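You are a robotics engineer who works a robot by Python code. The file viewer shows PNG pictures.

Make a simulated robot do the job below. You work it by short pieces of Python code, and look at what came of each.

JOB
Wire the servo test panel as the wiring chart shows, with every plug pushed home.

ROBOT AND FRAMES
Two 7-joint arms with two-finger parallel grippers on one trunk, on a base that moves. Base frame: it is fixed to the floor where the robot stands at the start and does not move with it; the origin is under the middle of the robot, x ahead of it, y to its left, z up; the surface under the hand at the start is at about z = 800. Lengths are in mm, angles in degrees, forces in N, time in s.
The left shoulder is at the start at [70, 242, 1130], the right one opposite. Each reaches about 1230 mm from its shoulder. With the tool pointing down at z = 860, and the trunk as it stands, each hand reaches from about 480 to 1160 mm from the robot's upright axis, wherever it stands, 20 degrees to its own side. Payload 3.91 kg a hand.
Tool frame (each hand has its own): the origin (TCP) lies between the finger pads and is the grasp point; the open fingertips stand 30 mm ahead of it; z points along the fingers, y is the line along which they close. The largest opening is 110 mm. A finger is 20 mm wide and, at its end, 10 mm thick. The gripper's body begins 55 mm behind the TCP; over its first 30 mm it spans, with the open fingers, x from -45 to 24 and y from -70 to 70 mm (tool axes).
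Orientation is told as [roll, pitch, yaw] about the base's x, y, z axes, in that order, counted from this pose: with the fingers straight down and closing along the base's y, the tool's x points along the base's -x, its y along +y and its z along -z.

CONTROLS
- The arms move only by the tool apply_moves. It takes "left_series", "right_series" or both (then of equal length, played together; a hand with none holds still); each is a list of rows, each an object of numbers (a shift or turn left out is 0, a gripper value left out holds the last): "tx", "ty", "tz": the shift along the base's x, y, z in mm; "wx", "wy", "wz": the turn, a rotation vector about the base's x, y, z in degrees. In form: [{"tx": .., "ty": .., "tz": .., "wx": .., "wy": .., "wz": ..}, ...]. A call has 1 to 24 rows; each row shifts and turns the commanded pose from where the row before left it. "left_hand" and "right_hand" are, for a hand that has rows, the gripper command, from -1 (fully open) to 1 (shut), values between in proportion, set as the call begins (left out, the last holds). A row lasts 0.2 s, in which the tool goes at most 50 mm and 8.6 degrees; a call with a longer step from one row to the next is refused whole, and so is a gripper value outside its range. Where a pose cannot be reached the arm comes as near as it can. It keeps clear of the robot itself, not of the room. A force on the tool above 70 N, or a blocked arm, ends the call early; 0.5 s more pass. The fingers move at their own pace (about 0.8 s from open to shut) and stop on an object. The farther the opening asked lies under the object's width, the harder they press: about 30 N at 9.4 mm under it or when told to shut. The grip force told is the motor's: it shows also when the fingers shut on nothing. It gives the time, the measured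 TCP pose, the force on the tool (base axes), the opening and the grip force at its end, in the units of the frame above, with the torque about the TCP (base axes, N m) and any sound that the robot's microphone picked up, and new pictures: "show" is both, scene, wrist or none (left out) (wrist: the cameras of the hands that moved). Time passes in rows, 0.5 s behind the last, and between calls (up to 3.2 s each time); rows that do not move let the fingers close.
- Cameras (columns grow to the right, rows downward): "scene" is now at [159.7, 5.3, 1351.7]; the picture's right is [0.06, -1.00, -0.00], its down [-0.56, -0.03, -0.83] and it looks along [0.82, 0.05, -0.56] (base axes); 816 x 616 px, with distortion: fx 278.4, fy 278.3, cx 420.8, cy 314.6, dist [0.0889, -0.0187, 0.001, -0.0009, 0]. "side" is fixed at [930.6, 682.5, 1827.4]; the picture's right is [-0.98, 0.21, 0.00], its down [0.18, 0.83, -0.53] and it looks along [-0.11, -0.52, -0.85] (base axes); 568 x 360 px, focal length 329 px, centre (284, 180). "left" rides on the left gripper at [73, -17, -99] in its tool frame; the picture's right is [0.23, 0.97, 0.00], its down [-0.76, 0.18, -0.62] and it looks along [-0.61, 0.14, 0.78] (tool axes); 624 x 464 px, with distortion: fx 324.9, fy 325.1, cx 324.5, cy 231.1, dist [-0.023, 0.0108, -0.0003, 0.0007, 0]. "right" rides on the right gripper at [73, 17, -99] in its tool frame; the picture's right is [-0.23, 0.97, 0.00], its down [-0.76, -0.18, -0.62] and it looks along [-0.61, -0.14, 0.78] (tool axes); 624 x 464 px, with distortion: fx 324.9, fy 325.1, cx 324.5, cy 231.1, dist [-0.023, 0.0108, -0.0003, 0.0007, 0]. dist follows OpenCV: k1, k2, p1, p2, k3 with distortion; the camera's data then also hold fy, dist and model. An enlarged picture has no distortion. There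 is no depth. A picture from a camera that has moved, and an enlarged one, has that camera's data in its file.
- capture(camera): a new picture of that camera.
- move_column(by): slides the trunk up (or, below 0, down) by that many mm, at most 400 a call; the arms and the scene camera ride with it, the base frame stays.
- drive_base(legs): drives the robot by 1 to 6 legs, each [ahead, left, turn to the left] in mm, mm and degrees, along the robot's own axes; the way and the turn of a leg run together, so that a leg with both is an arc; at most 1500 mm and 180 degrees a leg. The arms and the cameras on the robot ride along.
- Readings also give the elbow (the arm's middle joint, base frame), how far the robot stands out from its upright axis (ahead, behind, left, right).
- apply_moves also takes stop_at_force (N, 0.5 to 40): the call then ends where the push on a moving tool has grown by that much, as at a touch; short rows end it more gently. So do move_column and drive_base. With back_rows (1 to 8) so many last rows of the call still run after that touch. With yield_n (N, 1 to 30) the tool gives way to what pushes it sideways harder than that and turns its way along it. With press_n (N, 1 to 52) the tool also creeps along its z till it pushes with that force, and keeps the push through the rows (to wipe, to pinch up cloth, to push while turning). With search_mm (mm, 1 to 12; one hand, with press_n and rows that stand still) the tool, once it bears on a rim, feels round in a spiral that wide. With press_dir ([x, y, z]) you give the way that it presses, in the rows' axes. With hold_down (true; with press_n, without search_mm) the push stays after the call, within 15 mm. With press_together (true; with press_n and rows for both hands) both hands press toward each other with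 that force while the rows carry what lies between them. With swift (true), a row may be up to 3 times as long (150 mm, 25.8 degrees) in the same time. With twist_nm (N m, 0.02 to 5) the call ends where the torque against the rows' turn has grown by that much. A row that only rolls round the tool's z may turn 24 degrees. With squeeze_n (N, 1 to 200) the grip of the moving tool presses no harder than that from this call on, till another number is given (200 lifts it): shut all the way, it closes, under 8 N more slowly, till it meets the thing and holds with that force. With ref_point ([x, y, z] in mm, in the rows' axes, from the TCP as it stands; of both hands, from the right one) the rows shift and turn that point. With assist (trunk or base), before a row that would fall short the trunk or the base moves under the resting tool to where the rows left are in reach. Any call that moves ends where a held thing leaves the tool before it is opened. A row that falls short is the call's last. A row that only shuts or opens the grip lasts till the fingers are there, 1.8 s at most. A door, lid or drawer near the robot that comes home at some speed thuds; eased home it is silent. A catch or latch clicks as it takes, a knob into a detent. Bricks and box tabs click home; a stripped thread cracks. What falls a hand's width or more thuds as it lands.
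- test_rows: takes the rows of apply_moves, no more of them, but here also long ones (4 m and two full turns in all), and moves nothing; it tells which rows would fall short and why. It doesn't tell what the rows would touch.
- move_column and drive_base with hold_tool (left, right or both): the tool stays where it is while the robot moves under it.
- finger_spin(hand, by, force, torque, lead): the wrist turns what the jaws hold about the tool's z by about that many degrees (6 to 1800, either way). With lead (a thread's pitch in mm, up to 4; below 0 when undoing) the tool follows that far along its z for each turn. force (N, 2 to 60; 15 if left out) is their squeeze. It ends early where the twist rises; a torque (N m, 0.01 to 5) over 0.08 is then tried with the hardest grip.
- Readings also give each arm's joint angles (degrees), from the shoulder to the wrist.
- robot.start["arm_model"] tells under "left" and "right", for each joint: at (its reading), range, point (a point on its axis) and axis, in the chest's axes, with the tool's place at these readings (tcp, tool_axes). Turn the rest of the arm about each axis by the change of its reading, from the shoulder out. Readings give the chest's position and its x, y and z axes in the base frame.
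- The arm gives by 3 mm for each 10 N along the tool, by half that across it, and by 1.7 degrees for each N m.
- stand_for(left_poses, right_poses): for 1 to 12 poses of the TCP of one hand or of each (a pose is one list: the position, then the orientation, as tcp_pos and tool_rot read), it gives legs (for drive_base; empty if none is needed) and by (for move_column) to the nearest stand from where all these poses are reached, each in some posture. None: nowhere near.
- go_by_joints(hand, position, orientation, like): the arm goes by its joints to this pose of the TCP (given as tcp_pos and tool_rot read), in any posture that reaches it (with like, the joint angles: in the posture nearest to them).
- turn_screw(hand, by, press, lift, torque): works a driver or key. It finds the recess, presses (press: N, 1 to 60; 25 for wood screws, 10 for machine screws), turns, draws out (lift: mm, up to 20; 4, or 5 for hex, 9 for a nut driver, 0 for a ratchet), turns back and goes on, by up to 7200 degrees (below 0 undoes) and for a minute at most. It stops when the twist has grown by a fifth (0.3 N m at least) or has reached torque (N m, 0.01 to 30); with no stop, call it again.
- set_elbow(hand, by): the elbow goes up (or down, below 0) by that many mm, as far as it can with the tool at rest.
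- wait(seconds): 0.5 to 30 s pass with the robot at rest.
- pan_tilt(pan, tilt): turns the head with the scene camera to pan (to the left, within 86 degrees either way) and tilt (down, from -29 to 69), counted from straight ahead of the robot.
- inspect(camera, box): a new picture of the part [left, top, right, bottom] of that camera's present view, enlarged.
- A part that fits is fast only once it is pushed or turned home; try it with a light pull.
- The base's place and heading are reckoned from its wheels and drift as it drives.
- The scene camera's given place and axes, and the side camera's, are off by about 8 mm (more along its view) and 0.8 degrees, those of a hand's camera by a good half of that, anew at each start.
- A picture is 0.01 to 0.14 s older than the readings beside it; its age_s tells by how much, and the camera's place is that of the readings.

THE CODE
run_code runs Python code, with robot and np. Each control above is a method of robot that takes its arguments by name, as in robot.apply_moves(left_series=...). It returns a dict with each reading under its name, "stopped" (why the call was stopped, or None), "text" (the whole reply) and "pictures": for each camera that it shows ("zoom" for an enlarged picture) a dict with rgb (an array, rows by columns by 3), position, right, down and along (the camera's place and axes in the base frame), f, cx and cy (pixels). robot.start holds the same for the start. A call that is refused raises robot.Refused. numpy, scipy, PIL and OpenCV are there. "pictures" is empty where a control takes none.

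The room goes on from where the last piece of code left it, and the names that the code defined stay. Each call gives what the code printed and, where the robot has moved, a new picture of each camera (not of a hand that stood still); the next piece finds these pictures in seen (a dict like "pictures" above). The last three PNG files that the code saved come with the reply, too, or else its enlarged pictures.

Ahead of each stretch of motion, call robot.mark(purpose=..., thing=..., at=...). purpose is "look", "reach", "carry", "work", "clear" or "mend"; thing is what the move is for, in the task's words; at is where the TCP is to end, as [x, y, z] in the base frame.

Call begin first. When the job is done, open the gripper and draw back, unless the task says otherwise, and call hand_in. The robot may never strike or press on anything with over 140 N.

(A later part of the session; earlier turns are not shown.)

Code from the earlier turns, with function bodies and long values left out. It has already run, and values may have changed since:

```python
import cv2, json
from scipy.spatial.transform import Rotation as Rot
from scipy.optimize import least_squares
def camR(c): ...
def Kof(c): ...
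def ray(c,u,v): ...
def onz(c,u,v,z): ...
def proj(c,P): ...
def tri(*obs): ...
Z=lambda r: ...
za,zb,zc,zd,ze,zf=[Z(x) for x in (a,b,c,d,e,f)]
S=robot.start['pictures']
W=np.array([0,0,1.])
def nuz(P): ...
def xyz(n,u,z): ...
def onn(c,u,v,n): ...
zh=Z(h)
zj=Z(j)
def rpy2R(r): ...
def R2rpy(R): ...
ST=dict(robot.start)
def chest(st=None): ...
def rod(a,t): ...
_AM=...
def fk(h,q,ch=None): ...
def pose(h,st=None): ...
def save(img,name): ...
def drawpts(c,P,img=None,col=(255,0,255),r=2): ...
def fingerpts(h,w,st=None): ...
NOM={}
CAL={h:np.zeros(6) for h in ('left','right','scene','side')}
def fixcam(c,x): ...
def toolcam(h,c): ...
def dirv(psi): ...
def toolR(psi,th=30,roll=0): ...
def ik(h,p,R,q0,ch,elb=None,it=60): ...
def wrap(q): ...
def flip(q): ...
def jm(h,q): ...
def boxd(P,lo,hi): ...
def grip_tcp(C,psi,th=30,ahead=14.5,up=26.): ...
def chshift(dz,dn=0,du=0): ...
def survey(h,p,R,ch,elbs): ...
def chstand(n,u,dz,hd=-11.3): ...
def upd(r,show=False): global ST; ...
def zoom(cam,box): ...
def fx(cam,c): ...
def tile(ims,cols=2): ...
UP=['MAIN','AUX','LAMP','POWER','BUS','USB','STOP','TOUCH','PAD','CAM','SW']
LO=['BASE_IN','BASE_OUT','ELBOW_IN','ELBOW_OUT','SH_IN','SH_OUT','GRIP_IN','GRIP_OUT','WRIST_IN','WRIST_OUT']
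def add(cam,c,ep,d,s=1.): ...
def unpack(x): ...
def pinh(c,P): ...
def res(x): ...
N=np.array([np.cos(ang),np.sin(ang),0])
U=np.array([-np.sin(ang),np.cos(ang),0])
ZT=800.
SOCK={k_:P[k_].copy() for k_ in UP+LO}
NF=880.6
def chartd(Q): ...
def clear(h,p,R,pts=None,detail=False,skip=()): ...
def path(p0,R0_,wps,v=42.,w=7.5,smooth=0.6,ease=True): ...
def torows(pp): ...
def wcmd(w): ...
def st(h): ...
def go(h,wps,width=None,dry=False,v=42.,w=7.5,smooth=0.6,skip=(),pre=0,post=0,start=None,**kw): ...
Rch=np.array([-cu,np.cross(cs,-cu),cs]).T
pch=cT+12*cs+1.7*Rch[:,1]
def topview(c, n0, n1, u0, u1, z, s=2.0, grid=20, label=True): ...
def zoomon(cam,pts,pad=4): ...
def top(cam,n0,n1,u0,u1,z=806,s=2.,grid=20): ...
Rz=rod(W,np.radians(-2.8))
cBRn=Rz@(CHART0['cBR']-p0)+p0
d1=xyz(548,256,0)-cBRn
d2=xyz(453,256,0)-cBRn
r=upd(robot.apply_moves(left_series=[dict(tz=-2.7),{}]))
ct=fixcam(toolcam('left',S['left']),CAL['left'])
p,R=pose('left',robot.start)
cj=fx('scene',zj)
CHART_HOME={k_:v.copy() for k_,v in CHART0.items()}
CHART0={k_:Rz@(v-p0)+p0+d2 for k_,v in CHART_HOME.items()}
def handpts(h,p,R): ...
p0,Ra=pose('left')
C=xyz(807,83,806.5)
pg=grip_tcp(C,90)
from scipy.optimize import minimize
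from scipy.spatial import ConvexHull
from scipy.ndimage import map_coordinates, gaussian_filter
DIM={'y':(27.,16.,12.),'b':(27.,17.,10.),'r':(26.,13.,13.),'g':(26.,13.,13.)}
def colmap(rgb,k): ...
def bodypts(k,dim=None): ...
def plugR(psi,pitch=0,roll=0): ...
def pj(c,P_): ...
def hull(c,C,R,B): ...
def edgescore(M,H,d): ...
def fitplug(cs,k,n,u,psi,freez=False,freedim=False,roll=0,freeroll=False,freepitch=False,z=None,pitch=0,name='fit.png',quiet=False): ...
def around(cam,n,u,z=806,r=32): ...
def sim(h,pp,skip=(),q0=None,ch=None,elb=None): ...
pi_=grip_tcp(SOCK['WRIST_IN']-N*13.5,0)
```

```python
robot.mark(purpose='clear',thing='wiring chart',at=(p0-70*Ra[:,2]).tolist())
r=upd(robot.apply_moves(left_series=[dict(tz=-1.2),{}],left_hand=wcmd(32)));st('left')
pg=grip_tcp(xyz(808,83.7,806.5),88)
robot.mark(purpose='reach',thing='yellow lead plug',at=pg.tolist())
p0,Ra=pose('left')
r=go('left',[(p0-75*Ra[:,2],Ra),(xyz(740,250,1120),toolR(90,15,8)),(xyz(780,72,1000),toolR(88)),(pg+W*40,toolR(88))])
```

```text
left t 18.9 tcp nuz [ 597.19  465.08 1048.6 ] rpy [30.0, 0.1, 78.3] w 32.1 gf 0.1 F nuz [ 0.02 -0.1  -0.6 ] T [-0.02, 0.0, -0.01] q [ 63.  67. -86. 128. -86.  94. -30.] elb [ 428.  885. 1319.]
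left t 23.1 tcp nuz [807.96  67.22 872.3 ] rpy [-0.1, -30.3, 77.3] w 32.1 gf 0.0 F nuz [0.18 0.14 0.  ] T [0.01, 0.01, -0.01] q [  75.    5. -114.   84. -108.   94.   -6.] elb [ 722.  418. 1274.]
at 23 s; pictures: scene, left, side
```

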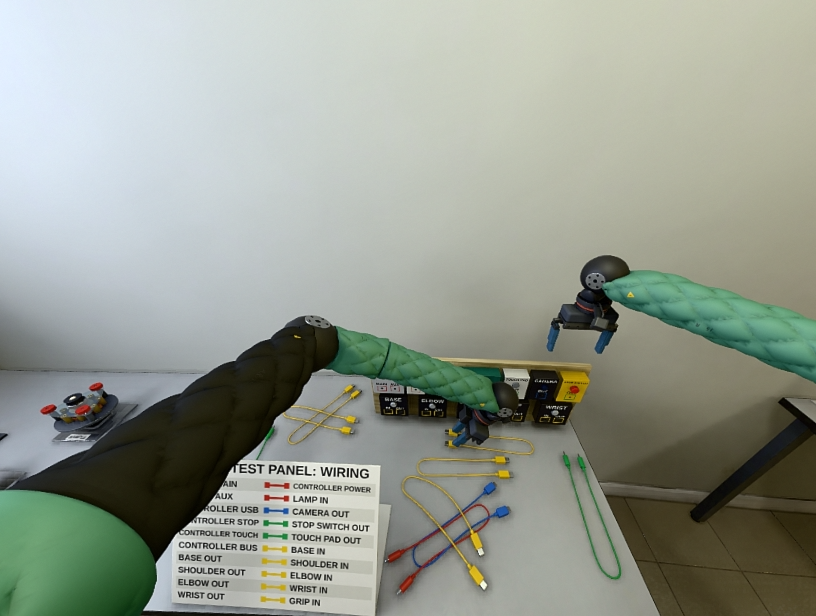

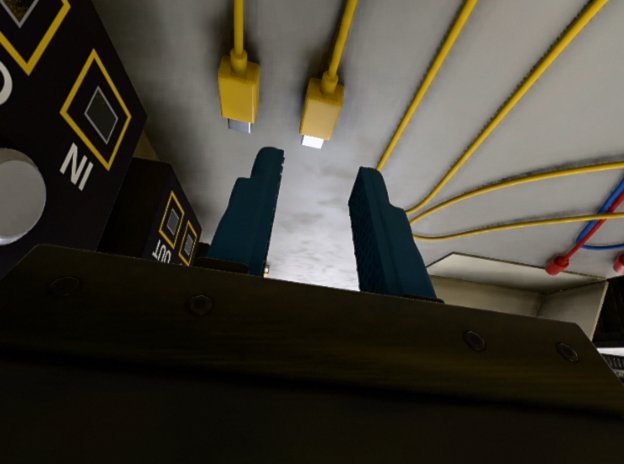

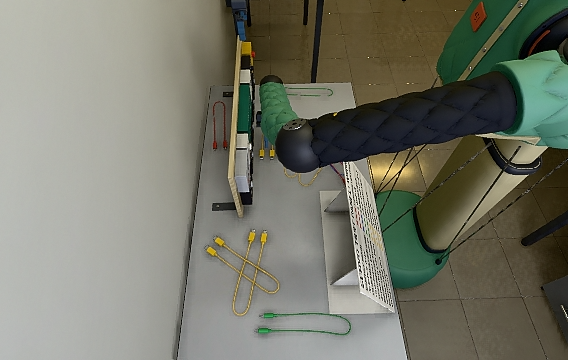

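```python
def campose(h,c=None):
    c=c or robot.capture(camera=h)['pictures'][h];Rc=Rot.from_matrix(camR(c)).as_matrix();R=Rc@NOM[h]['R'].T
    return np.array(c['position'])-R@NOM[h]['t'],R
p,R=campose('left');print(nuz(p),R2rpy(R),nuz(pg+W*40),R2rpy(toolR(88)))
p,R=campose('left');print(nuz(p),R2rpy(R))
cl=around('left',810,84,r=24)
o2=fitplug([cl],'y',810,84,88,name=None)
o2=fitplug([cl],'y',810,84,88,freedim=True,name='a.png')
def faceview(c,u0,u1,z0,z1,s=8.,n=None):
    n=NF if n is None else n
    zz=np.arange(z1,z0,-1/s);uu=np.arange(u1,u0,-1/s);G=zz[:,None,None]*W+uu[None,:,None]*U+N*n
    q=(G-c['position'])@camR(c)
    mx=c['cx']+c['f']*q[...,0]/q[...,2]-.5;my=c['cy']+c['f']*q[...,1]/q[...,2]-.5;mx[q[...,2]<=0]=-10
    return cv2.remap(c['rgb'],mx.astype('f4'),my.astype('f4'),cv2.INTER_CUBIC)
def sockpic(cam,nm,r=20):
    return zoomon(cam,[SOCK[nm]+U*a_+W*b_ for a_ in(-r,r) for b_ in(-r,r)],0)
def cross(img,x,y,col=(255,0,255),r=6):
    cv2.line(img,(int(x-r),int(y)),(int(x+r),int(y)),col,1);cv2.line(img,(int(x),int(y-r)),(int(x),int(y+r)),col,1)
ims=[]
for cam,nm in (('left','SH_IN'),('left','ELBOW_OUT'),('scene','WRIST_IN')):
    c_=sockpic(cam,nm);_,u_,z_=nuz(SOCK[nm]);im=faceview(c_,u_-20,u_+20,z_-20,z_+20,10);cross(im,200,200);ims.append(im)
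save(np.hstack(ims),'b.png')
```

```text
[807.96  67.65 870.71] [ -0.05 -30.08  77.11] [807.49  69.21 872.5 ] [  0.   -30.    77.38]
[807.96  67.65 870.71] [ -0.05 -30.08  77.11]
plug y n,u,psi,z [811.4  84.1  86.6 806. ] dim [27. 16. 12.] roll,pitch [0. 0.] score 0.41
plug y n,u,psi,z [811.6  83.6  87.7 806. ] dim [26.8 16.6 12.9] roll,pitch [0. 0.] score 0.44
at 23 s; pictures: a.png, b.png
```

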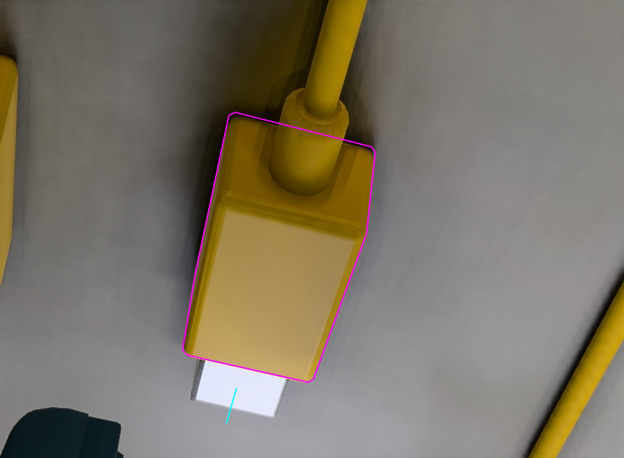

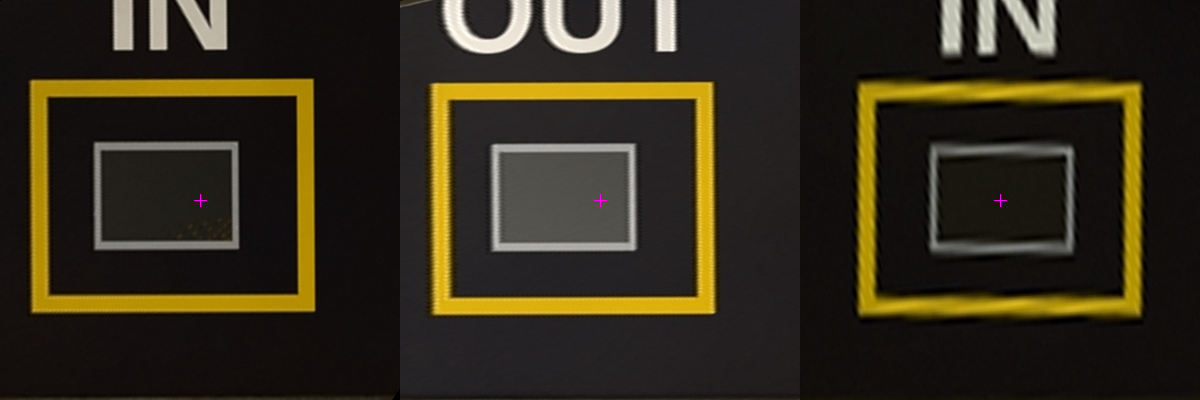

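```python
DIM['y']=(27.,16.6,13.)
PL=[]
def mpose(h):
    p1,R1=pose(h);p2,R2=campose(h);PL.append((h,ST['t'],p1,R1,p2,R2))
    return (p1+p2)/2,(Rot.from_matrix(np.array([R1,R2])).mean().as_matrix())
pg=grip_tcp(xyz(810,83.7,806.5),87.5)
r=go('left',[(pg+W*3.5,toolR(87.5))],v=20,start=mpose('left'))
print(nuz(campose('left')[0]),nuz(pg+W*3.5))
r=upd(robot.apply_moves(left_series=[dict(tz=-1)]*10,stop_at_force=2.5));st('left');print(r['stopped'],nuz(campose('left')[0]))
```

```text
left t 24.1 tcp nuz [809.08  67.23 839.3 ] rpy [-0.1, -29.9, 76.9] w 32.1 gf 0.0 F nuz [0.07 0.72 0.  ] T [-0.03, 0.0, 0.01] q [  73.    5. -115.   81. -109.   91.   -7.] elb [ 716.  409. 1255.]
[810.29  68.73 837.35] [809.37  69.21 836.  ]
STOPPED stopped in row 9 (left hand): the force on the tool changed by as much as was asked; the commanded pose now lies on the row's line, as far along as the tool got
left t 26.4 tcp nuz [810.53  69.23 830.7 ] rpy [-0.1, -29.9, 76.9] w 32.1 gf 0.0 F nuz [-0.07 -0.72 -0.4 ] T [0.0, -0.02, 0.02] q [  72.    5. -115.   80. -110.   91.   -7.] elb [ 713.  407. 1250.]
stopped in row 9 (left hand): the force on the tool changed by as much as was asked; the commanded pose now lies on the row's line, as far along as the tool got [810.88  70.15 829.59]
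at 26 s; pictures: scene, left, side
```

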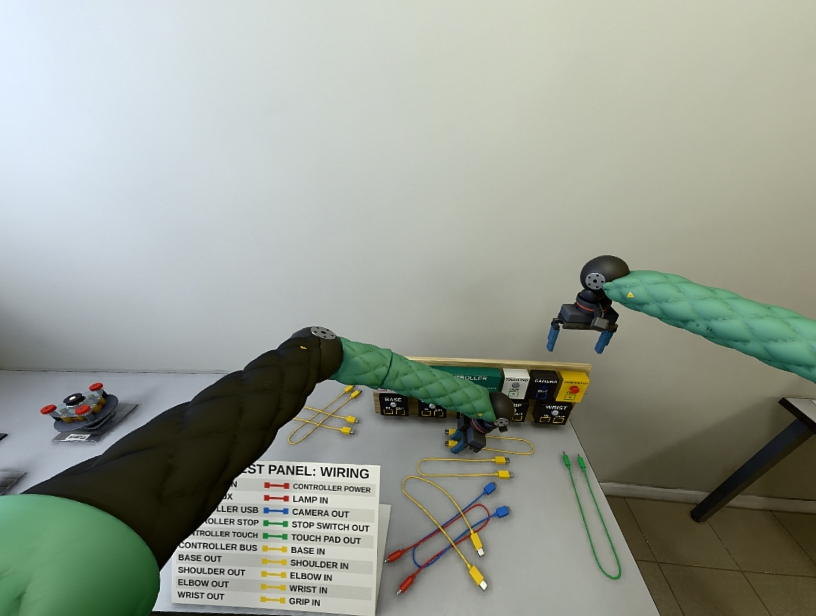

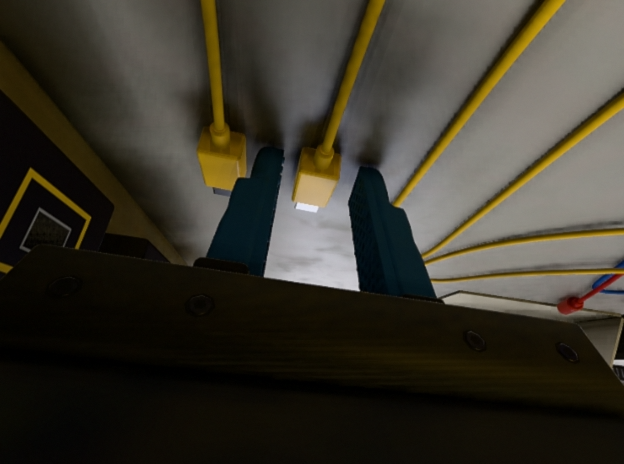

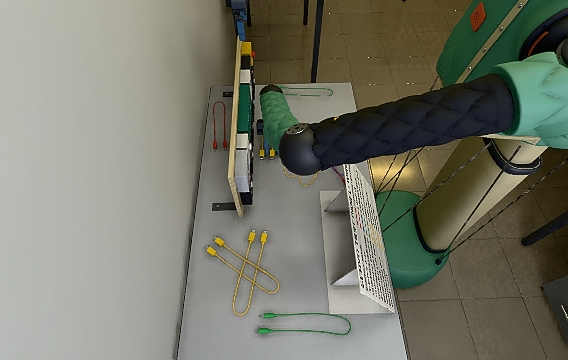

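```python
r=upd(robot.apply_moves(left_series=[dict(tz=1.2),{}],left_hand=1.0));st('left')
p,R=campose('left');print(nuz(p))
def handpic(h,tp=(-12,0,32),r=26):
    p,R=campose(h);return zoomon(h,[p+R@(np.array(tp)+[a_,b_,c_]) for a_ in(-r*.7,r*.7) for b_ in(-r,r) for c_ in(-r*.5,r*.5)],0)
cl=handpic('left')
o3=fitplug([cl],'y',810.5,84,87.5,name='a.png')
print('in tool',R.T@(o3['C']-p))
```

```text
left t 26.8 tcp nuz [809.64  70.18 833.1 ] rpy [0.0, -29.9, 76.8] w 16.1 gf 30.4 F nuz [0.18 0.14 0.  ] T [-0.01, -0.02, 0.0] q [  72.    5. -115.   81. -110.   91.   -7.] elb [ 714.  409. 1251.]
[810.06  70.89 833.23]
plug y n,u,psi,z [809.7  80.2  96.3 806.5] dim [27.  16.6 13. ] roll,pitch [0. 0.] score 0.33
in tool [ 5.24  0.77 27.8 ]
at 27 s; pictures: scene, left, side, a.png
```

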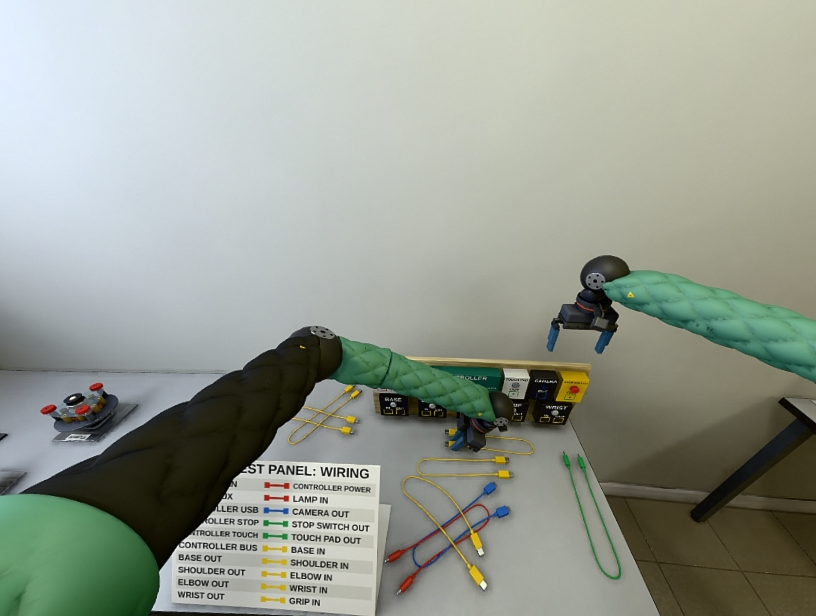

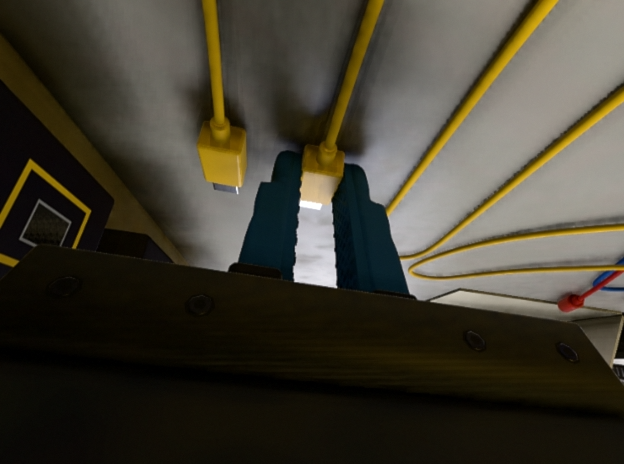

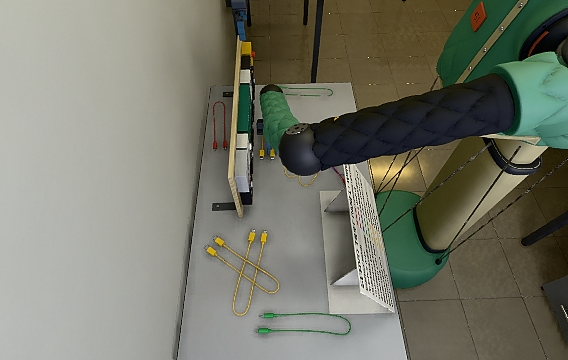

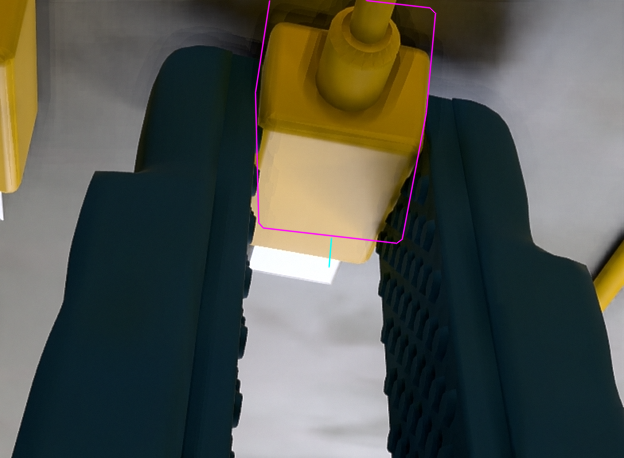

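```python
import os
print(sorted(os.listdir('.'))[-12:])
pts={(-1,1,1):(260,126),(-1,-1,1):(419,152),(1,1,1):(253,245),(1,-1,1):(373,264),(-1,1,-1):(272,22),(-1,-1,-1):(431,51)}
def res(x):
    Rp=plugR(x[3],x[4]);C=xyz(*x[:3]);r=[]
    for k_,uv in pts.items(): r+=list(pj(cl,C+Rp@(np.array(k_)*(x[5:8]/2-.25)))[0]-uv)
    return np.r_[np.array(r)/2,(x[5:8]-[27,16.6,13])/.3]
so2=least_squares(res,[810,84,806.5,87.5,0,27,16.6,13]);print(so2.x,so2.fun)
def res2(x): return np.r_[res(x),(x[2]-806.5)/.3,x[4]/.5,(x[3]-87.4)/.5]
so2=least_squares(res2,[810,84,806.5,87.5,0,27,16.6,13]);print(so2.x,so2.fun)
print('tip corners',nuz(onz(cl,250,269,810.7)),nuz(onz(cl,332,284,810.7)))
ca=around('left',851,82,r=24);o4=fitplug([ca],'y',851,82,87.5,name='a.png')
o4=fitplug([around('side',851,82,r=30)],'y',851,82,87.5,name='b.png')
```

```text
['.link', '.mark', '.new', '.shown', 'a.png', 'b.png', 'c.png', 'f.png', 'g.png', 'now.json', 'pics', 'printed.txt']
[818.15 -11.39 868.61  94.12 -23.97  26.05  -1.74   2.02] [ -0.64   2.65  -0.32   0.58  13.24   2.57 -13.67  -2.53   0.35  -0.01   0.78  -3.25  -3.18 -61.13 -36.6 ]
[810.42  82.06 808.79  90.37  -1.13  26.6   -7.33  12.7 ] [ 20.84   2.4  -19.    -3.7   10.77   1.79 -15.85  -2.24  21.97   2.25 -19.28  -5.26  -1.32 -79.76  -0.99   7.65  -2.25   5.93]
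tip corners [816.31 109.37 810.7 ] [805.72 109.78 810.7 ]
plug y n,u,psi,z [851.6  82.6  87.4 806.5] dim [27.  16.6 13. ] roll,pitch [0. 0.] score 0.53
plug y n,u,psi,z [849.5  84.1  86.1 806.5] dim [27.  16.6 13. ] roll,pitch [0. 0.] score 0.36
at 27 s; pictures: a.png, b.png
```

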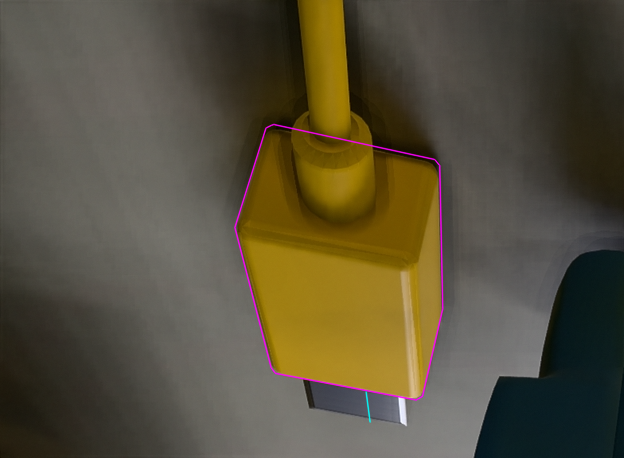

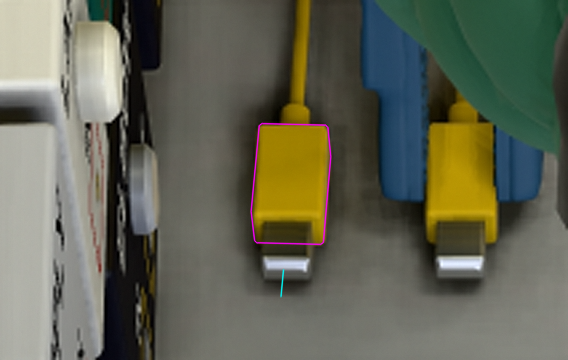

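```python
pts={(-1,-1,1):(260,126),(-1,1,1):(419,152),(1,-1,1):(253,245),(1,1,1):(373,264),(-1,-1,-1):(272,22),(-1,1,-1):(431,51)}
so2=least_squares(res,[810,84,806.5,87.5,0,27,16.6,13]);print(so2.x,so2.fun)
so2=least_squares(res2,[810,84,806.5,87.5,0,27,16.6,13]);print(so2.x,so2.fun)
fl=sorted(os.listdir('pics'));print(fl[-30:])
```

```text
[809.9   85.82 806.58  91.91  -1.4   27.13  16.46  12.89] [ 0.32  0.42 -0.53 -0.11 -3.28 -0.36  2.93  0.14  2.03  0.9  -1.51 -1.05  0.44 -0.45 -0.37]
[810.04  86.18 806.42  90.11  -0.38  26.83  16.52  12.95] [ 1.66 -0.57  0.42  0.24 -5.79 -0.67  0.43  0.82  3.28  0.46 -0.78 -0.06 -0.58 -0.26 -0.16 -0.27 -0.76  5.42]
['078_right.json', '078_right.png', '078_scene.json', '078_scene.png', '078_side.json', '078_side.png', '080_left.json', '080_left.png', '081_left.json', '081_left.png', '082_left.json', '082_left.png', '083_zoom.json', '083_zoom.png', '084_left.json', '084_left.png', '084_right.json', '084_right.png', '084_scene.json', '084_scene.png', '084_side.json', '084_side.png', '085_left.json', '085_left.png', '086_zoom.json', '086_zoom.png', '087_side.json', '087_side.png', '088_zoom.json', '088_zoom.png']
at 27 s; pictures: none, as the robot has not moved
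```

```python
TIP={'y':13.,'b':12.,'r':10.,'g':12.}
B30=toolR(0).T@plugR(0)   # plug axes in the tool frame
p,R=campose('left');HP={'left':dict(k='y',C=R.T@(xyz(810.1,84.0,807.8)-p),R=B30.copy())};print(HP['left']['C']@B30)
def inspose(h,nm,gap):
    # tool pose with the plug body's front face 'gap' mm before the module face
    hp=HP[h];R=plugR(0)@hp['R'].T;C=SOCK[nm]-N*(gap+DIM[hp['k']][0]/2);return C-R@hp['C'],R
pi_,Ri=inspose('left','WRIST_IN',13+8)
robot.mark(purpose='carry',thing='yellow lead plug to WRIST IN',at=inspose('left','WRIST_IN',0)[0].tolist())
wp=[(p+xyz(-8,0,55),R),(xyz(785,-110,935),toolR(25)),(pi_-N*25+W*4,Ri),(pi_,Ri)]
_=go('left',wp,dry=True,v=36)
r=go('left',wp,v=36,start=(p,R))
```

```text
[ 13.2    0.55 -25.38]
16 rows {'q': [80.0, -15.0, -123.0, 73.0, -125.0, 64.0, -71.0], 'elbow': [707.0, 220.0, 1317.0], 'clear': {'panel': (10, 'hand', 0)}, 'jm': (8, 2, 14), 'err': 0.0} | every row is in reach
left t 30.5 tcp nuz [ 833.04 -205.33  880.7 ] rpy [0.0, -30.1, -10.3] w 16.0 gf 30.2 F nuz [-0.79 -0.15  0.4 ] T [-0.01, -0.02, 0.01] q [  78.  -14. -121.   73. -128.   66.  -72.] elb [ 702.  235. 1303.]
at 30 s; pictures: scene, left, side
```

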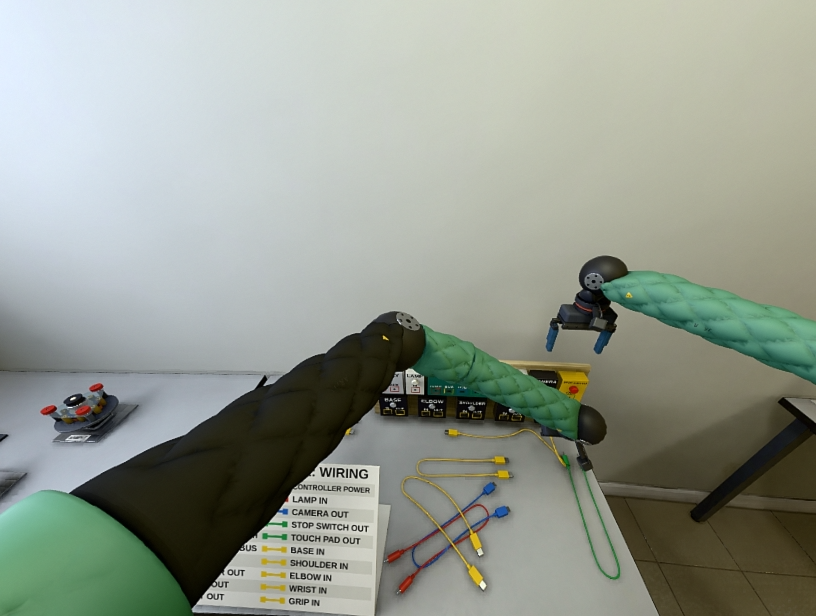

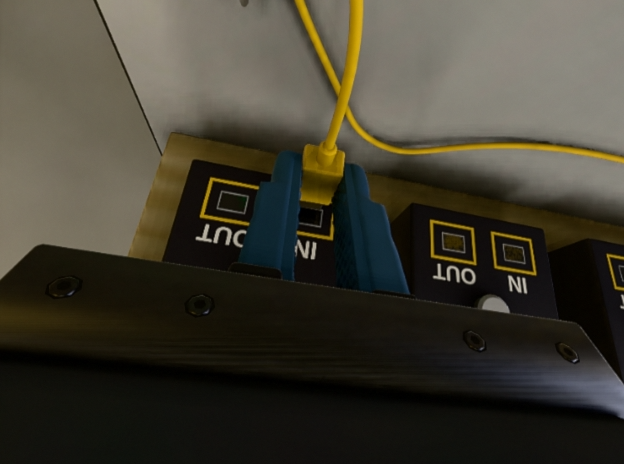

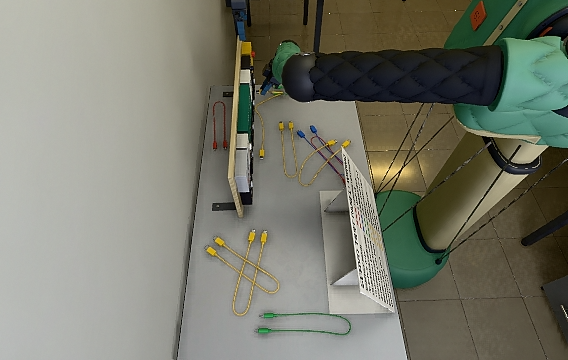

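```python
SK={k_:'y' for k_ in LO};SK.update(MAIN='r',AUX='r',LAMP='r',POWER='r',BUS='y',USB='b',STOP='g',TOUCH='g',PAD='g',CAM='b',SW='g')
RING={'y':(28.3,23.3),'b':(28.3,23.3),'r':(28.3,23.3),'g':(28.3,23.3)}
def ringT(k,s):
    a_,b_=RING[k];n_=int(17*s);x=(np.arange(-n_,n_+1))/s;X,Y=np.meshgrid(x,x)
    f_=lambda a,b:np.clip((a/2-np.abs(X))*s+.5,0,1)*np.clip((b/2-np.abs(Y))*s+.5,0,1)
    ring=f_(a_,b_)-f_(a_-3.4,b_-3.4);band=f_(a_+2.4,b_+2.4)-f_(a_-5.8,b_-5.8)-ring
    return (ring/ring.sum()-band/band.sum()).astype('f4')
def findsock(cam,nm,s=8.,R_=24,c=None):
    c_=c or sockpic(cam,nm,R_-2);n_,u_,z_=nuz(SOCK[nm]);im=faceview(c_,u_-R_,u_+R_,z_-R_,z_+R_,s,n_)
    x=im.astype('f4');k=SK[nm];r_,g_,b_=x[...,0],x[...,1],x[...,2]
    M={'y':np.minimum(r_,g_)-b_,'r':r_-np.maximum(g_,b_),'g':g_-np.maximum(r_,b_),'b':b_-np.maximum(r_,g_)}[k]
    M=np.clip(M/max(np.percentile(M,96),15),-.3,1.2).astype('f4')
    T=ringT(k,s);cc=cv2.matchTemplate(M,T,cv2.TM_CCORR);cc=gaussian_filter(cc,1.5);j_,i_=np.unravel_index(cc.argmax(),cc.shape)
    if not(0<j_<cc.shape[0]-1 and 0<i_<cc.shape[1]-1): return None
    sub=lambda a,b,c:(a-c)/(2*(a-2*b+c))
    xi=i_+sub(*cc[j_,i_-1:i_+2])+T.shape[1]//2;yi=j_+sub(*cc[j_-1:j_+2,i_])+T.shape[0]//2
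    X=xyz(n_,u_+R_-xi/s,z_+R_-yi/s);im=im.copy();cross(im,xi,yi,(0,255,255));a_,b_=RING[k]
    cv2.rectangle(im,(int(xi-a_/2*s),int(yi-b_/2*s)),(int(xi+a_/2*s),int(yi+b_/2*s)),(255,0,255),1);cv2.putText(im,nm,(3,14),0,.5,(255,255,0),1)
    return dict(X=X,q=float(cc.max()),im=im,c=c_,nm=nm,d=nuz(X-SOCK[nm]))
def visible(cam,m=12):
    c_=fx(cam,robot.capture(camera=cam)['pictures'][cam]);out=[]
    for nm in UP+LO:
        P_=np.array([SOCK[nm]+U*a_+W*b_ for a_ in(-m,m) for b_ in(-m,m)]);q=(P_-c_['position'])@camR(c_)
        if q[:,2].min()<30 or np.abs(q[:,0]/q[:,2]).max()>1.1: continue
        uv=proj(c_,P_);lim=(245+(uv[:,0]-38)*.1415) if cam=='left' else (350-(uv[:,0]-80)*.14)
        if uv.min()>0 and uv[:,0].max()<624 and (uv[:,1]<lim+6).all(): out.append(nm)
    return out
SOBS=[]
def panelfix(cam,names=None,qmin=.5,name='s.png',sn=1.5):
    fs=[f_ for f_ in (findsock(cam,nm) for nm in (names or visible(cam))) if f_]
    for f_ in fs: print('  ',f_['nm'],'q %.2f'%f_['q'],f_['d'][1:])
    if name and fs: save(np.hstack([cv2.resize(f_['im'],(256,256),interpolation=cv2.INTER_AREA) for f_ in fs]),name)
    fs=[f_ for f_ in fs if f_['q']>qmin]
    def res(x):
        r=[]
        for f_ in fs:
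            o_=f_['c']['position'];d_=f_['X']-o_;d_/=np.linalg.norm(d_);e=SOCK[f_['nm']]+xyz(*x)-o_;r+=list((e-d_*(e@d_))/.2)
        return np.r_[r,x[0]/sn,x[1:]/5]
    so_=least_squares(res,np.zeros(3));print('panel shift nuz',so_.x,'res',np.abs(so_.fun[:-3]).max()*.2 if fs else None)
    for f_ in fs: SOBS.append((cam,ST['t'],f_['nm'],f_['c'],pj(f_['c'],f_['X'])[0],CAL[cam].copy()))
    return so_.x
dP=panelfix('left',sn=5)
cl=handpic('left',(-8,0,36),24);p,R=campose('left');print(nuz(p),nuz(pi_))
def drawheld(h,c_,hp=None,pose_=None):
    hp=hp or HP[h];p,R=pose_ or campose(h);k=hp['k'];C=p+R@hp['C'];Rp=R@hp['R'];img=c_['rgb'].copy();L=DIM[k][0]
    cv2.polylines(img,[((hull(c_,C,Rp,bodypts(k))-.5)*8).astype(np.int32)],True,(255,0,255),1,cv2.LINE_AA,3)
    td={'y':(12,8.4),'b':(12,4.6),'r':(5.5,5.5),'g':(3.5,3.5)}[k]
    cv2.polylines(img,[((hull(c_,C+Rp[:,0]*(L/2+TIP[k]/2),Rp,bodypts(k,(TIP[k],)+td))-.5)*8).astype(np.int32)],True,(0,255,255),1,cv2.LINE_AA,3)
    return img
img=drawheld('left',cl);X=SOCK['WRIST_IN']+xyz(*dP)
cv2.polylines(img,[((pj(cl,np.array([X+U*a_*6.4+W*b_*4.6 for a_,b_ in((1,1),(1,-1),(-1,-1),(-1,1))]))-.5)*8).astype(np.int32)],True,(0,255,0),1,cv2.LINE_AA,3)
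save(np.hstack([img,cl['rgb']]),'a.png')
```

```text
GRIP_IN q 0.82 [ 1.38 -0.47]
   GRIP_OUT q 0.81 [ 1.14 -0.39]
   WRIST_IN q 0.30 [ 0.65 -0.13]
   WRIST_OUT q 0.63 [ 0.22 -0.1 ]
panel shift nuz [-1.09  0.37  0.2 ] res 0.18037133331446853
[ 831.13 -205.97  879.98] [ 832.92 -205.03  882.29]
at 30 s; pictures: s.png, a.png
```

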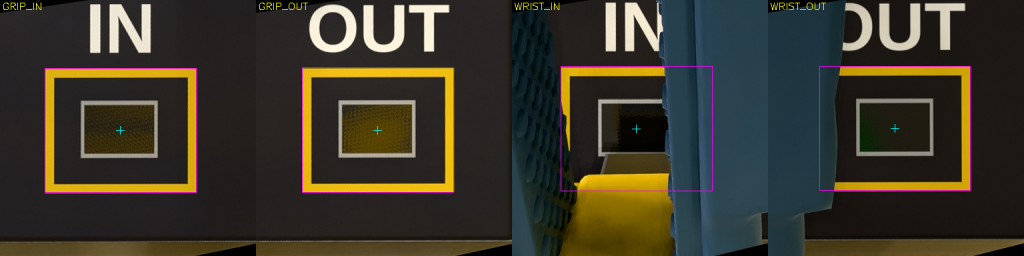

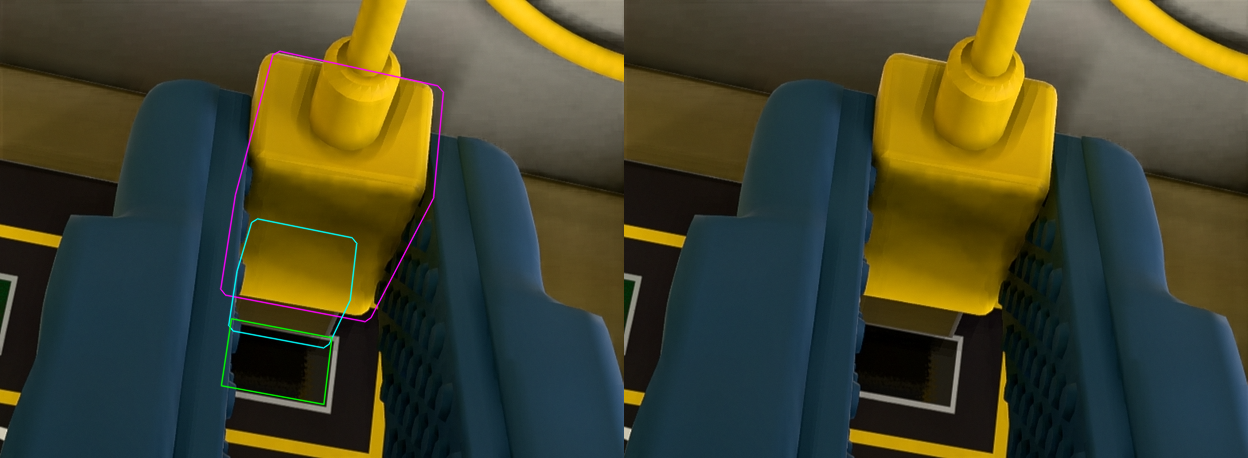

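```python
HP['left']['C']=B30@np.array([13.2,0,-25.7])
def alignmove(h,nm,dP,gap):
    pi_,Ri=inspose(h,nm,gap);pi_=pi_+xyz(*dP);p,R=campose(h)
    d_=pi_-p;rv=Rot.from_matrix(Ri@R.T).as_rotvec(degrees=True);print('align by',nuz(d_),nuz(rv));return d_,rv
def rowsof(d_,rv=(0,0,0),n=1): return [dict(zip(('tx','ty','tz','wx','wy','wz'),[round(float(x)/n,3) for x in np.r_[d_,rv]]))]*n
d_,rv=alignmove('left','WRIST_IN',dP,13+3)
r=upd(robot.apply_moves(left_series=rowsof(d_,rv,2)));st('left');print(nuz(campose('left')[0]))
dP=panelfix('left',sn=5);d_,rv=alignmove('left','WRIST_IN',dP,13+3)
def showins(h,nm,dP,name='a.png'):
    cl=handpic(h,(-8,0,36),24);img=drawheld(h,cl);X=SOCK[nm]+xyz(*dP);k=SK[nm]
    if k in 'yb': Q=[X+U*a_*6.4+W*b_*(4.6 if k=='y' else 2.6) for a_,b_ in((1,1),(1,-1),(-1,-1),(-1,1))]
    else: Q=[X+(U*np.cos(t)+W*np.sin(t))*(3 if k=='r' else 2) for t in np.linspace(0,6.28,16)]
    cv2.polylines(img,[((pj(cl,np.array(Q))-.5)*8).astype(np.int32)],True,(0,255,0),1,cv2.LINE_AA,3)
    save(np.hstack([img,cl['rgb']]),name);return cl
cl=showins('left','WRIST_IN',dP)
```

```text
align by [5.7  1.85 2.83] [ 0.03 -0.14 -0.1 ]
left t 31.3 tcp nuz [ 838.3  -204.65  884.2 ] rpy [0.0, -30.1, -10.3] w 16.0 gf 30.0 F nuz [ 0.25 -0.77 -0.6 ] T [0.01, 0.0, 0.01] q [  78.  -14. -120.   72. -128.   65.  -73.] elb [ 705.  233. 1303.]
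[ 837.39 -204.51  883.31]
   GRIP_IN q 0.82 [1.23 0.17]
   GRIP_OUT q 0.81 [1.12 0.26]
   WRIST_IN q 0.18 [0.75 0.48]
   WRIST_OUT q 0.70 [0.61 0.57]
panel shift nuz [-0.55  0.69  0.61] res 0.1884182459582746
align by [-0.01  0.71 -0.09] [ 0.06 -0.12 -0.15]
at 31 s; pictures: scene, left, side, s.png, a.png
```

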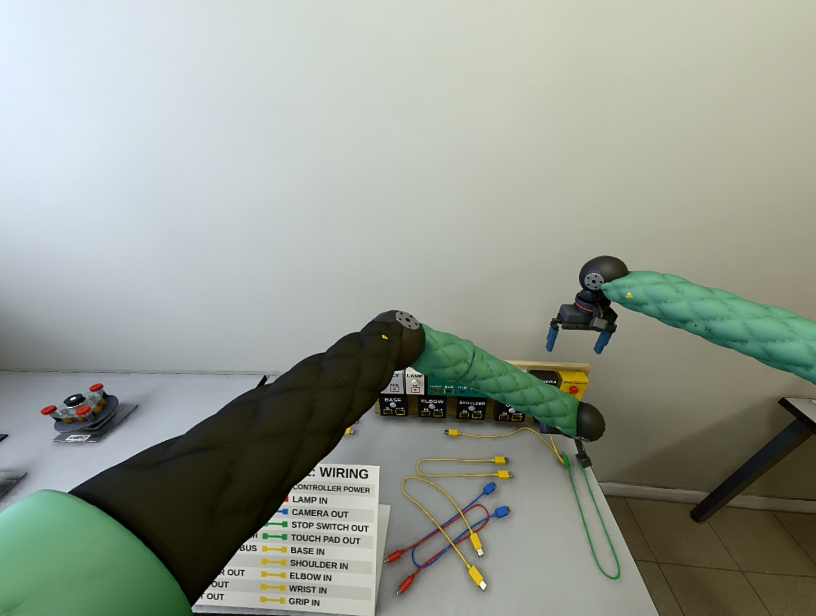

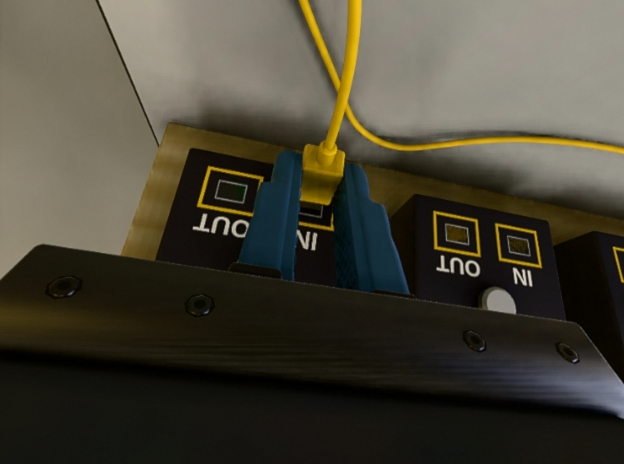

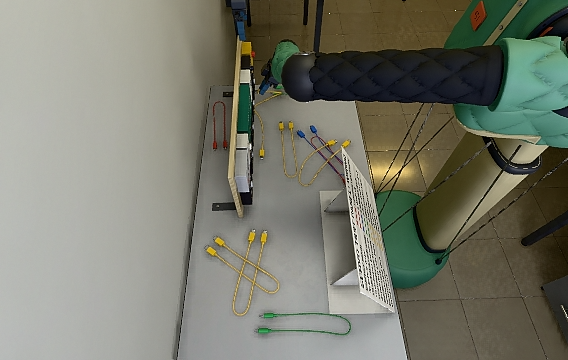

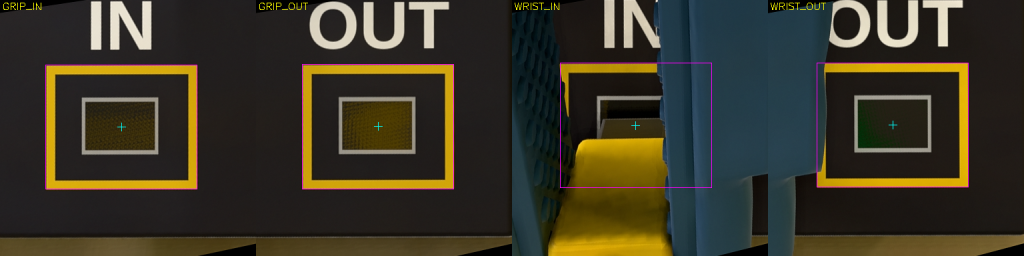

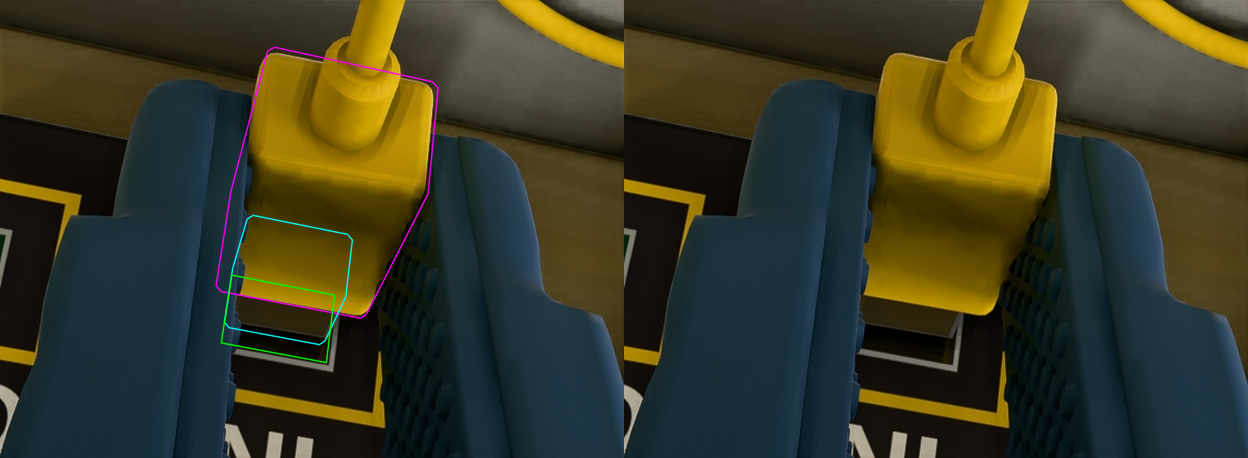

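```python
robot.mark(purpose='work',thing='yellow lead plug into WRIST IN',at=inspose('left','WRIST_IN',0)[0].tolist())
r=upd(robot.apply_moves(left_series=[{}]*3,press_n=20,press_dir=N.tolist(),search_mm=3));print(r['text'][:900]);st('left')
dP=panelfix('left',['GRIP_IN','GRIP_OUT','WRIST_OUT'],sn=5);d_,rv=alignmove('left','WRIST_IN',dP,0);cl=showins('left','WRIST_IN',dP)
save(zoomon('side',[SOCK['WRIST_IN']+xyz(a_,b_,0) for a_ in(-50,10) for b_ in(-30,30)])['rgb'],'b.png')
```

```text
STOPPED stopped in row 3 (left hand): it sank and bears again, or is held from two sides; the commanded pose is now the measured one
t: 35.1
left_tcp_pos: [801.0, -357.7, 888.0]
left_tool_rot: [1.4, -26.4, -10.7]
left_ft_force: [-5.5, 1.3, 1.7]
left_mean force: [-7.37, 2.63, 1.17]
left_ft_torque: [-0.01, -0.03, -0.06]
left_width: 15.7
left_finger_force: 29.8
left_joint angles: [77.8, -14.2, -119.0, 69.2, -122.6, 65.0, -78.3]
left_elbow: [734.2, 101.3, 1304.8]
right_tcp_pos: [842.9, -381.7, 1162.4]
right_tool_rot: [0.1, 0.2, -11.2]
right_ft_force: [0.0, 0.5, 0.4]
right_mean force: [0.05, -0.07, 0.04]
right_ft_torque: [0.0, 0.01, 0.02]
right_width: 110.2
right_finger_force: 0.0
right_joint angles: [70.6, 58.2, -72.0, 103.8, -99.9, 93.6, -136.4]
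right_elbow: [390.6, -607.6, 1337.0]
left joints allow a turn about the tool's z of: [100.0, -280.0]
the left tool went since the first touch: [10.2, -2.0, 2.5]
trunk travel left (down, up): [-876.0, 64.0]
robot x, y, heading: [160.0, 132.1, -11.2]
stands out: [828.0, 270.0, 318.
left t 35.1 tcp nuz [ 853.22 -203.88  888.  ] rpy [1.4, -26.4, -10.7] w 15.7 gf 29.8 F nuz [-5.65  0.26  1.7 ] T [-0.01, -0.03, -0.06] q [  78.  -14. -119.   69. -123.   65.  -78.] elb [ 703.  235. 1305.]
   GRIP_IN q 0.81 [1.12 0.11]
   GRIP_OUT q 0.80 [0.81 0.15]
   WRIST_OUT q 0.83 [-0.3   0.27]
panel shift nuz [-1.14 -0.11  0.92] res 0.0651938673632344
align by [ 0.85  1.05 -3.35] [-1.26 -3.71 -0.41]
at 35 s; pictures: scene, left, side, s.png, a.png, b.png
```

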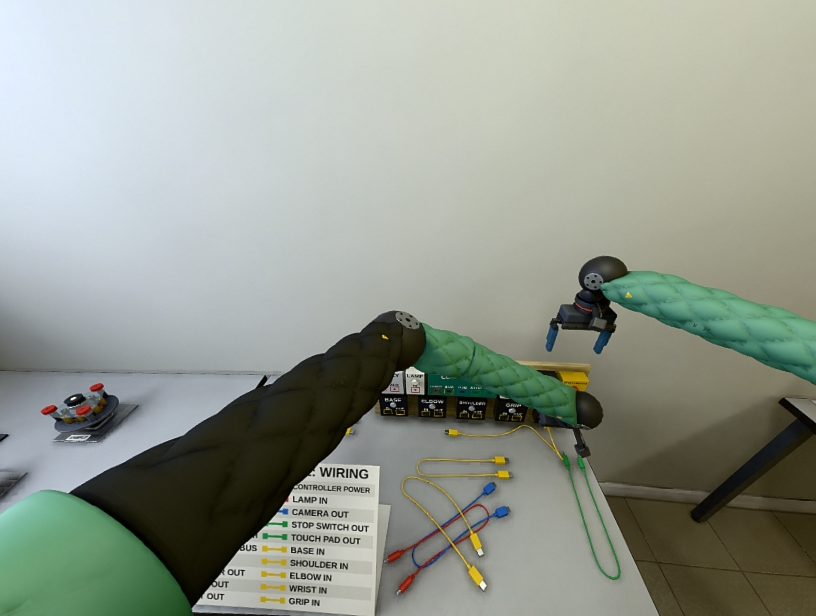

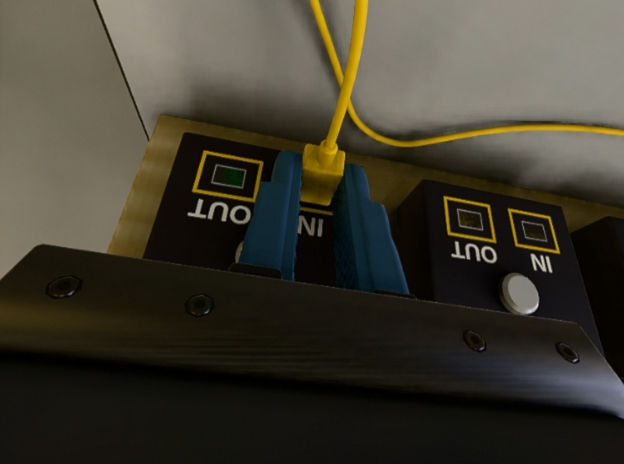

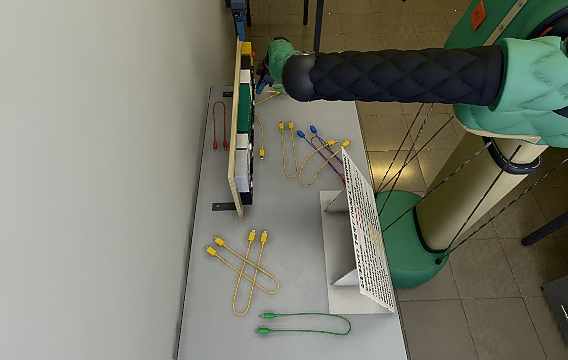

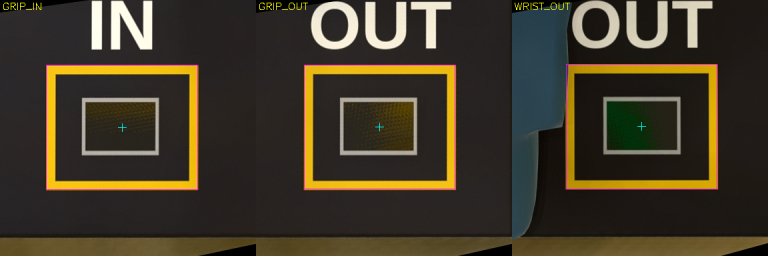

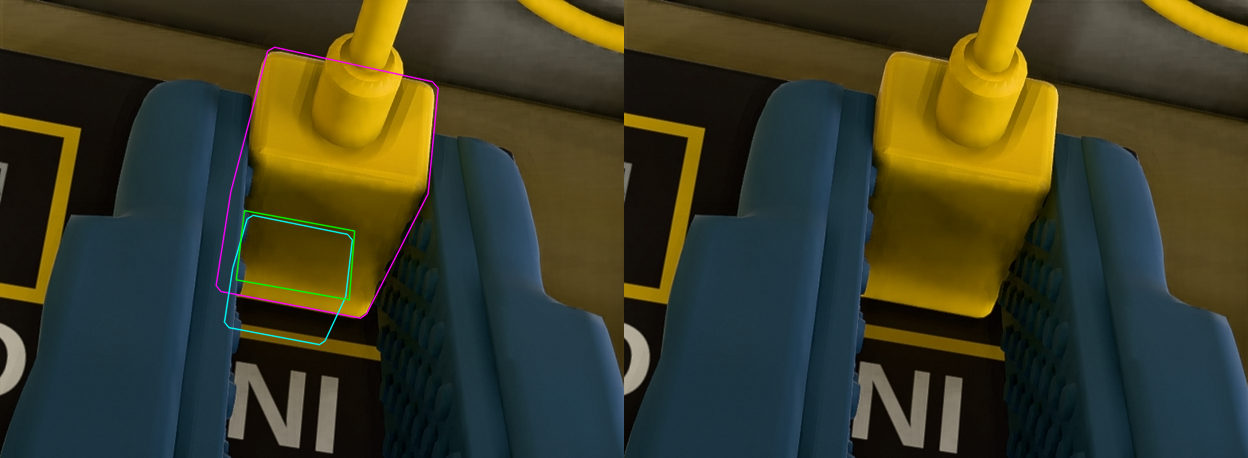

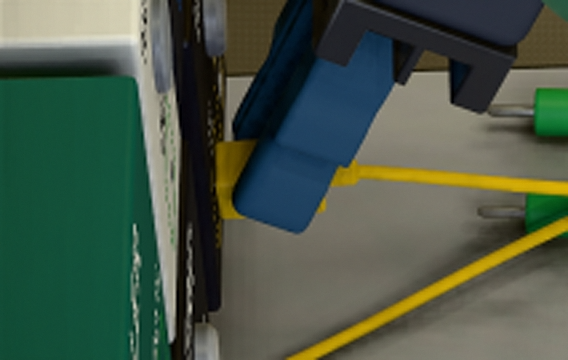

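```python
print(r['text'][800:]);print(list(r.keys()))
```

```text
down, up): [-876.0, 64.0]
robot x, y, heading: [160.0, 132.1, -11.2]
stands out: [828.0, 270.0, 318.0, 783.0]
chest position: [171.1, 122.5, 1431.3]
chest axes: [[0.981, -0.1938, -0.0102], [0.1938, 0.981, 0.0056], [0.0089, -0.0074, 0.9999]]
head pan, tilt: [3.6, 33.7]
heard: snap
stopped in row 3 (left hand): it sank and bears again, or is held from two sides; the commanded pose is now the measured one
['stopped', 'text', 't', 'left_tcp_pos', 'left_tool_rot', 'left_ft_force', 'left_mean force', 'left_ft_torque', 'left_width', 'left_finger_force', 'left_joint angles', 'left_elbow', 'right_tcp_pos', 'right_tool_rot', 'right_ft_force', 'right_mean force', 'right_ft_torque', 'right_width', 'right_finger_force', 'right_joint angles', 'right_elbow', "left joints allow a turn about the tool's z of", 'the left tool went since the first touch', 'trunk travel left (down, up)', 'robot x, y, heading', 'stands out', 'chest position', 'chest axes', 'head pan, tilt', 'heard', 'stopped in row 3 (left hand)', 'pictures']
at 35 s; pictures: none, as the robot has not moved
```

```python
DONE=['WRIST_IN']
def release(h,w=26,thing='plug'):
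    p,R=campose(h);robot.mark(purpose='clear',thing=thing,at=(p-45*R[:,2]).tolist())
    r=upd(robot.apply_moves(**{h+'_series':[{}],h+'_hand':wcmd(w)}));return r
release('left',thing='yellow lead plug in WRIST IN')
o4=fitplug([around('scene',851,82)],'y',851,82,87.5,name='a.png')
p,R=campose('left');R35=toolR(0,35)
psw=xyz(860.5,64,799.6+2+10*np.sin(np.radians(35))+30*np.cos(np.radians(35)))
r=go('left',[(p-45*R[:,2],R)],start=(p,R),smooth=.3)
robot.mark(purpose='reach',thing='yellow lead second plug',at=psw.tolist())
r=go('left',[(xyz(815,-130,935),R35),(psw-45*R35[:,2],R35)],width=0,start=campose('left'))
cl=around('left',851,82,r=26);o4=fitplug([cl],'y',851,82,87.5,name='b.png')
dP=panelfix('left')
```

```text
plug y n,u,psi,z [849.6  81.1  86.5 806.5] dim [27.  16.6 13. ] roll,pitch [0. 0.] score 0.52
left t 38.0 tcp nuz [ 833.51 -205.65  928.4 ] rpy [1.4, -26.5, -10.9] w 25.8 gf 0.1 F nuz [0.08 0.12 0.7 ] T [-0.03, 0.01, -0.03] q [  81.  -13. -118.   75. -122.   68.  -76.] elb [ 713.  243. 1331.]
left t 40.1 tcp nuz [834.59  64.08 870.2 ] rpy [0.0, -35.1, -10.5] w 0.0 gf 23.5 F nuz [-0.56 -0.82  0.5 ] T [0.03, -0.01, 0.03] q [  84.    9. -129.   99. -146.   64.  -59.] elb [ 738.  453. 1348.]
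plug y n,u,psi,z [849.2  80.7  86.  806.5] dim [27.  16.6 13. ] roll,pitch [0. 0.] score 0.53
   ELBOW_IN q 0.83 [0.66 1.11]
   ELBOW_OUT q 0.83 [0.68 1.1 ]
   SH_IN q 0.57 [0.56 1.07]
   SH_OUT q 0.81 [0.57 1.05]
panel shift nuz [-0.12  0.59  1.12] res 0.0290552259028658
at 40 s; pictures: scene, left, side, a.png, b.png, s.png
```

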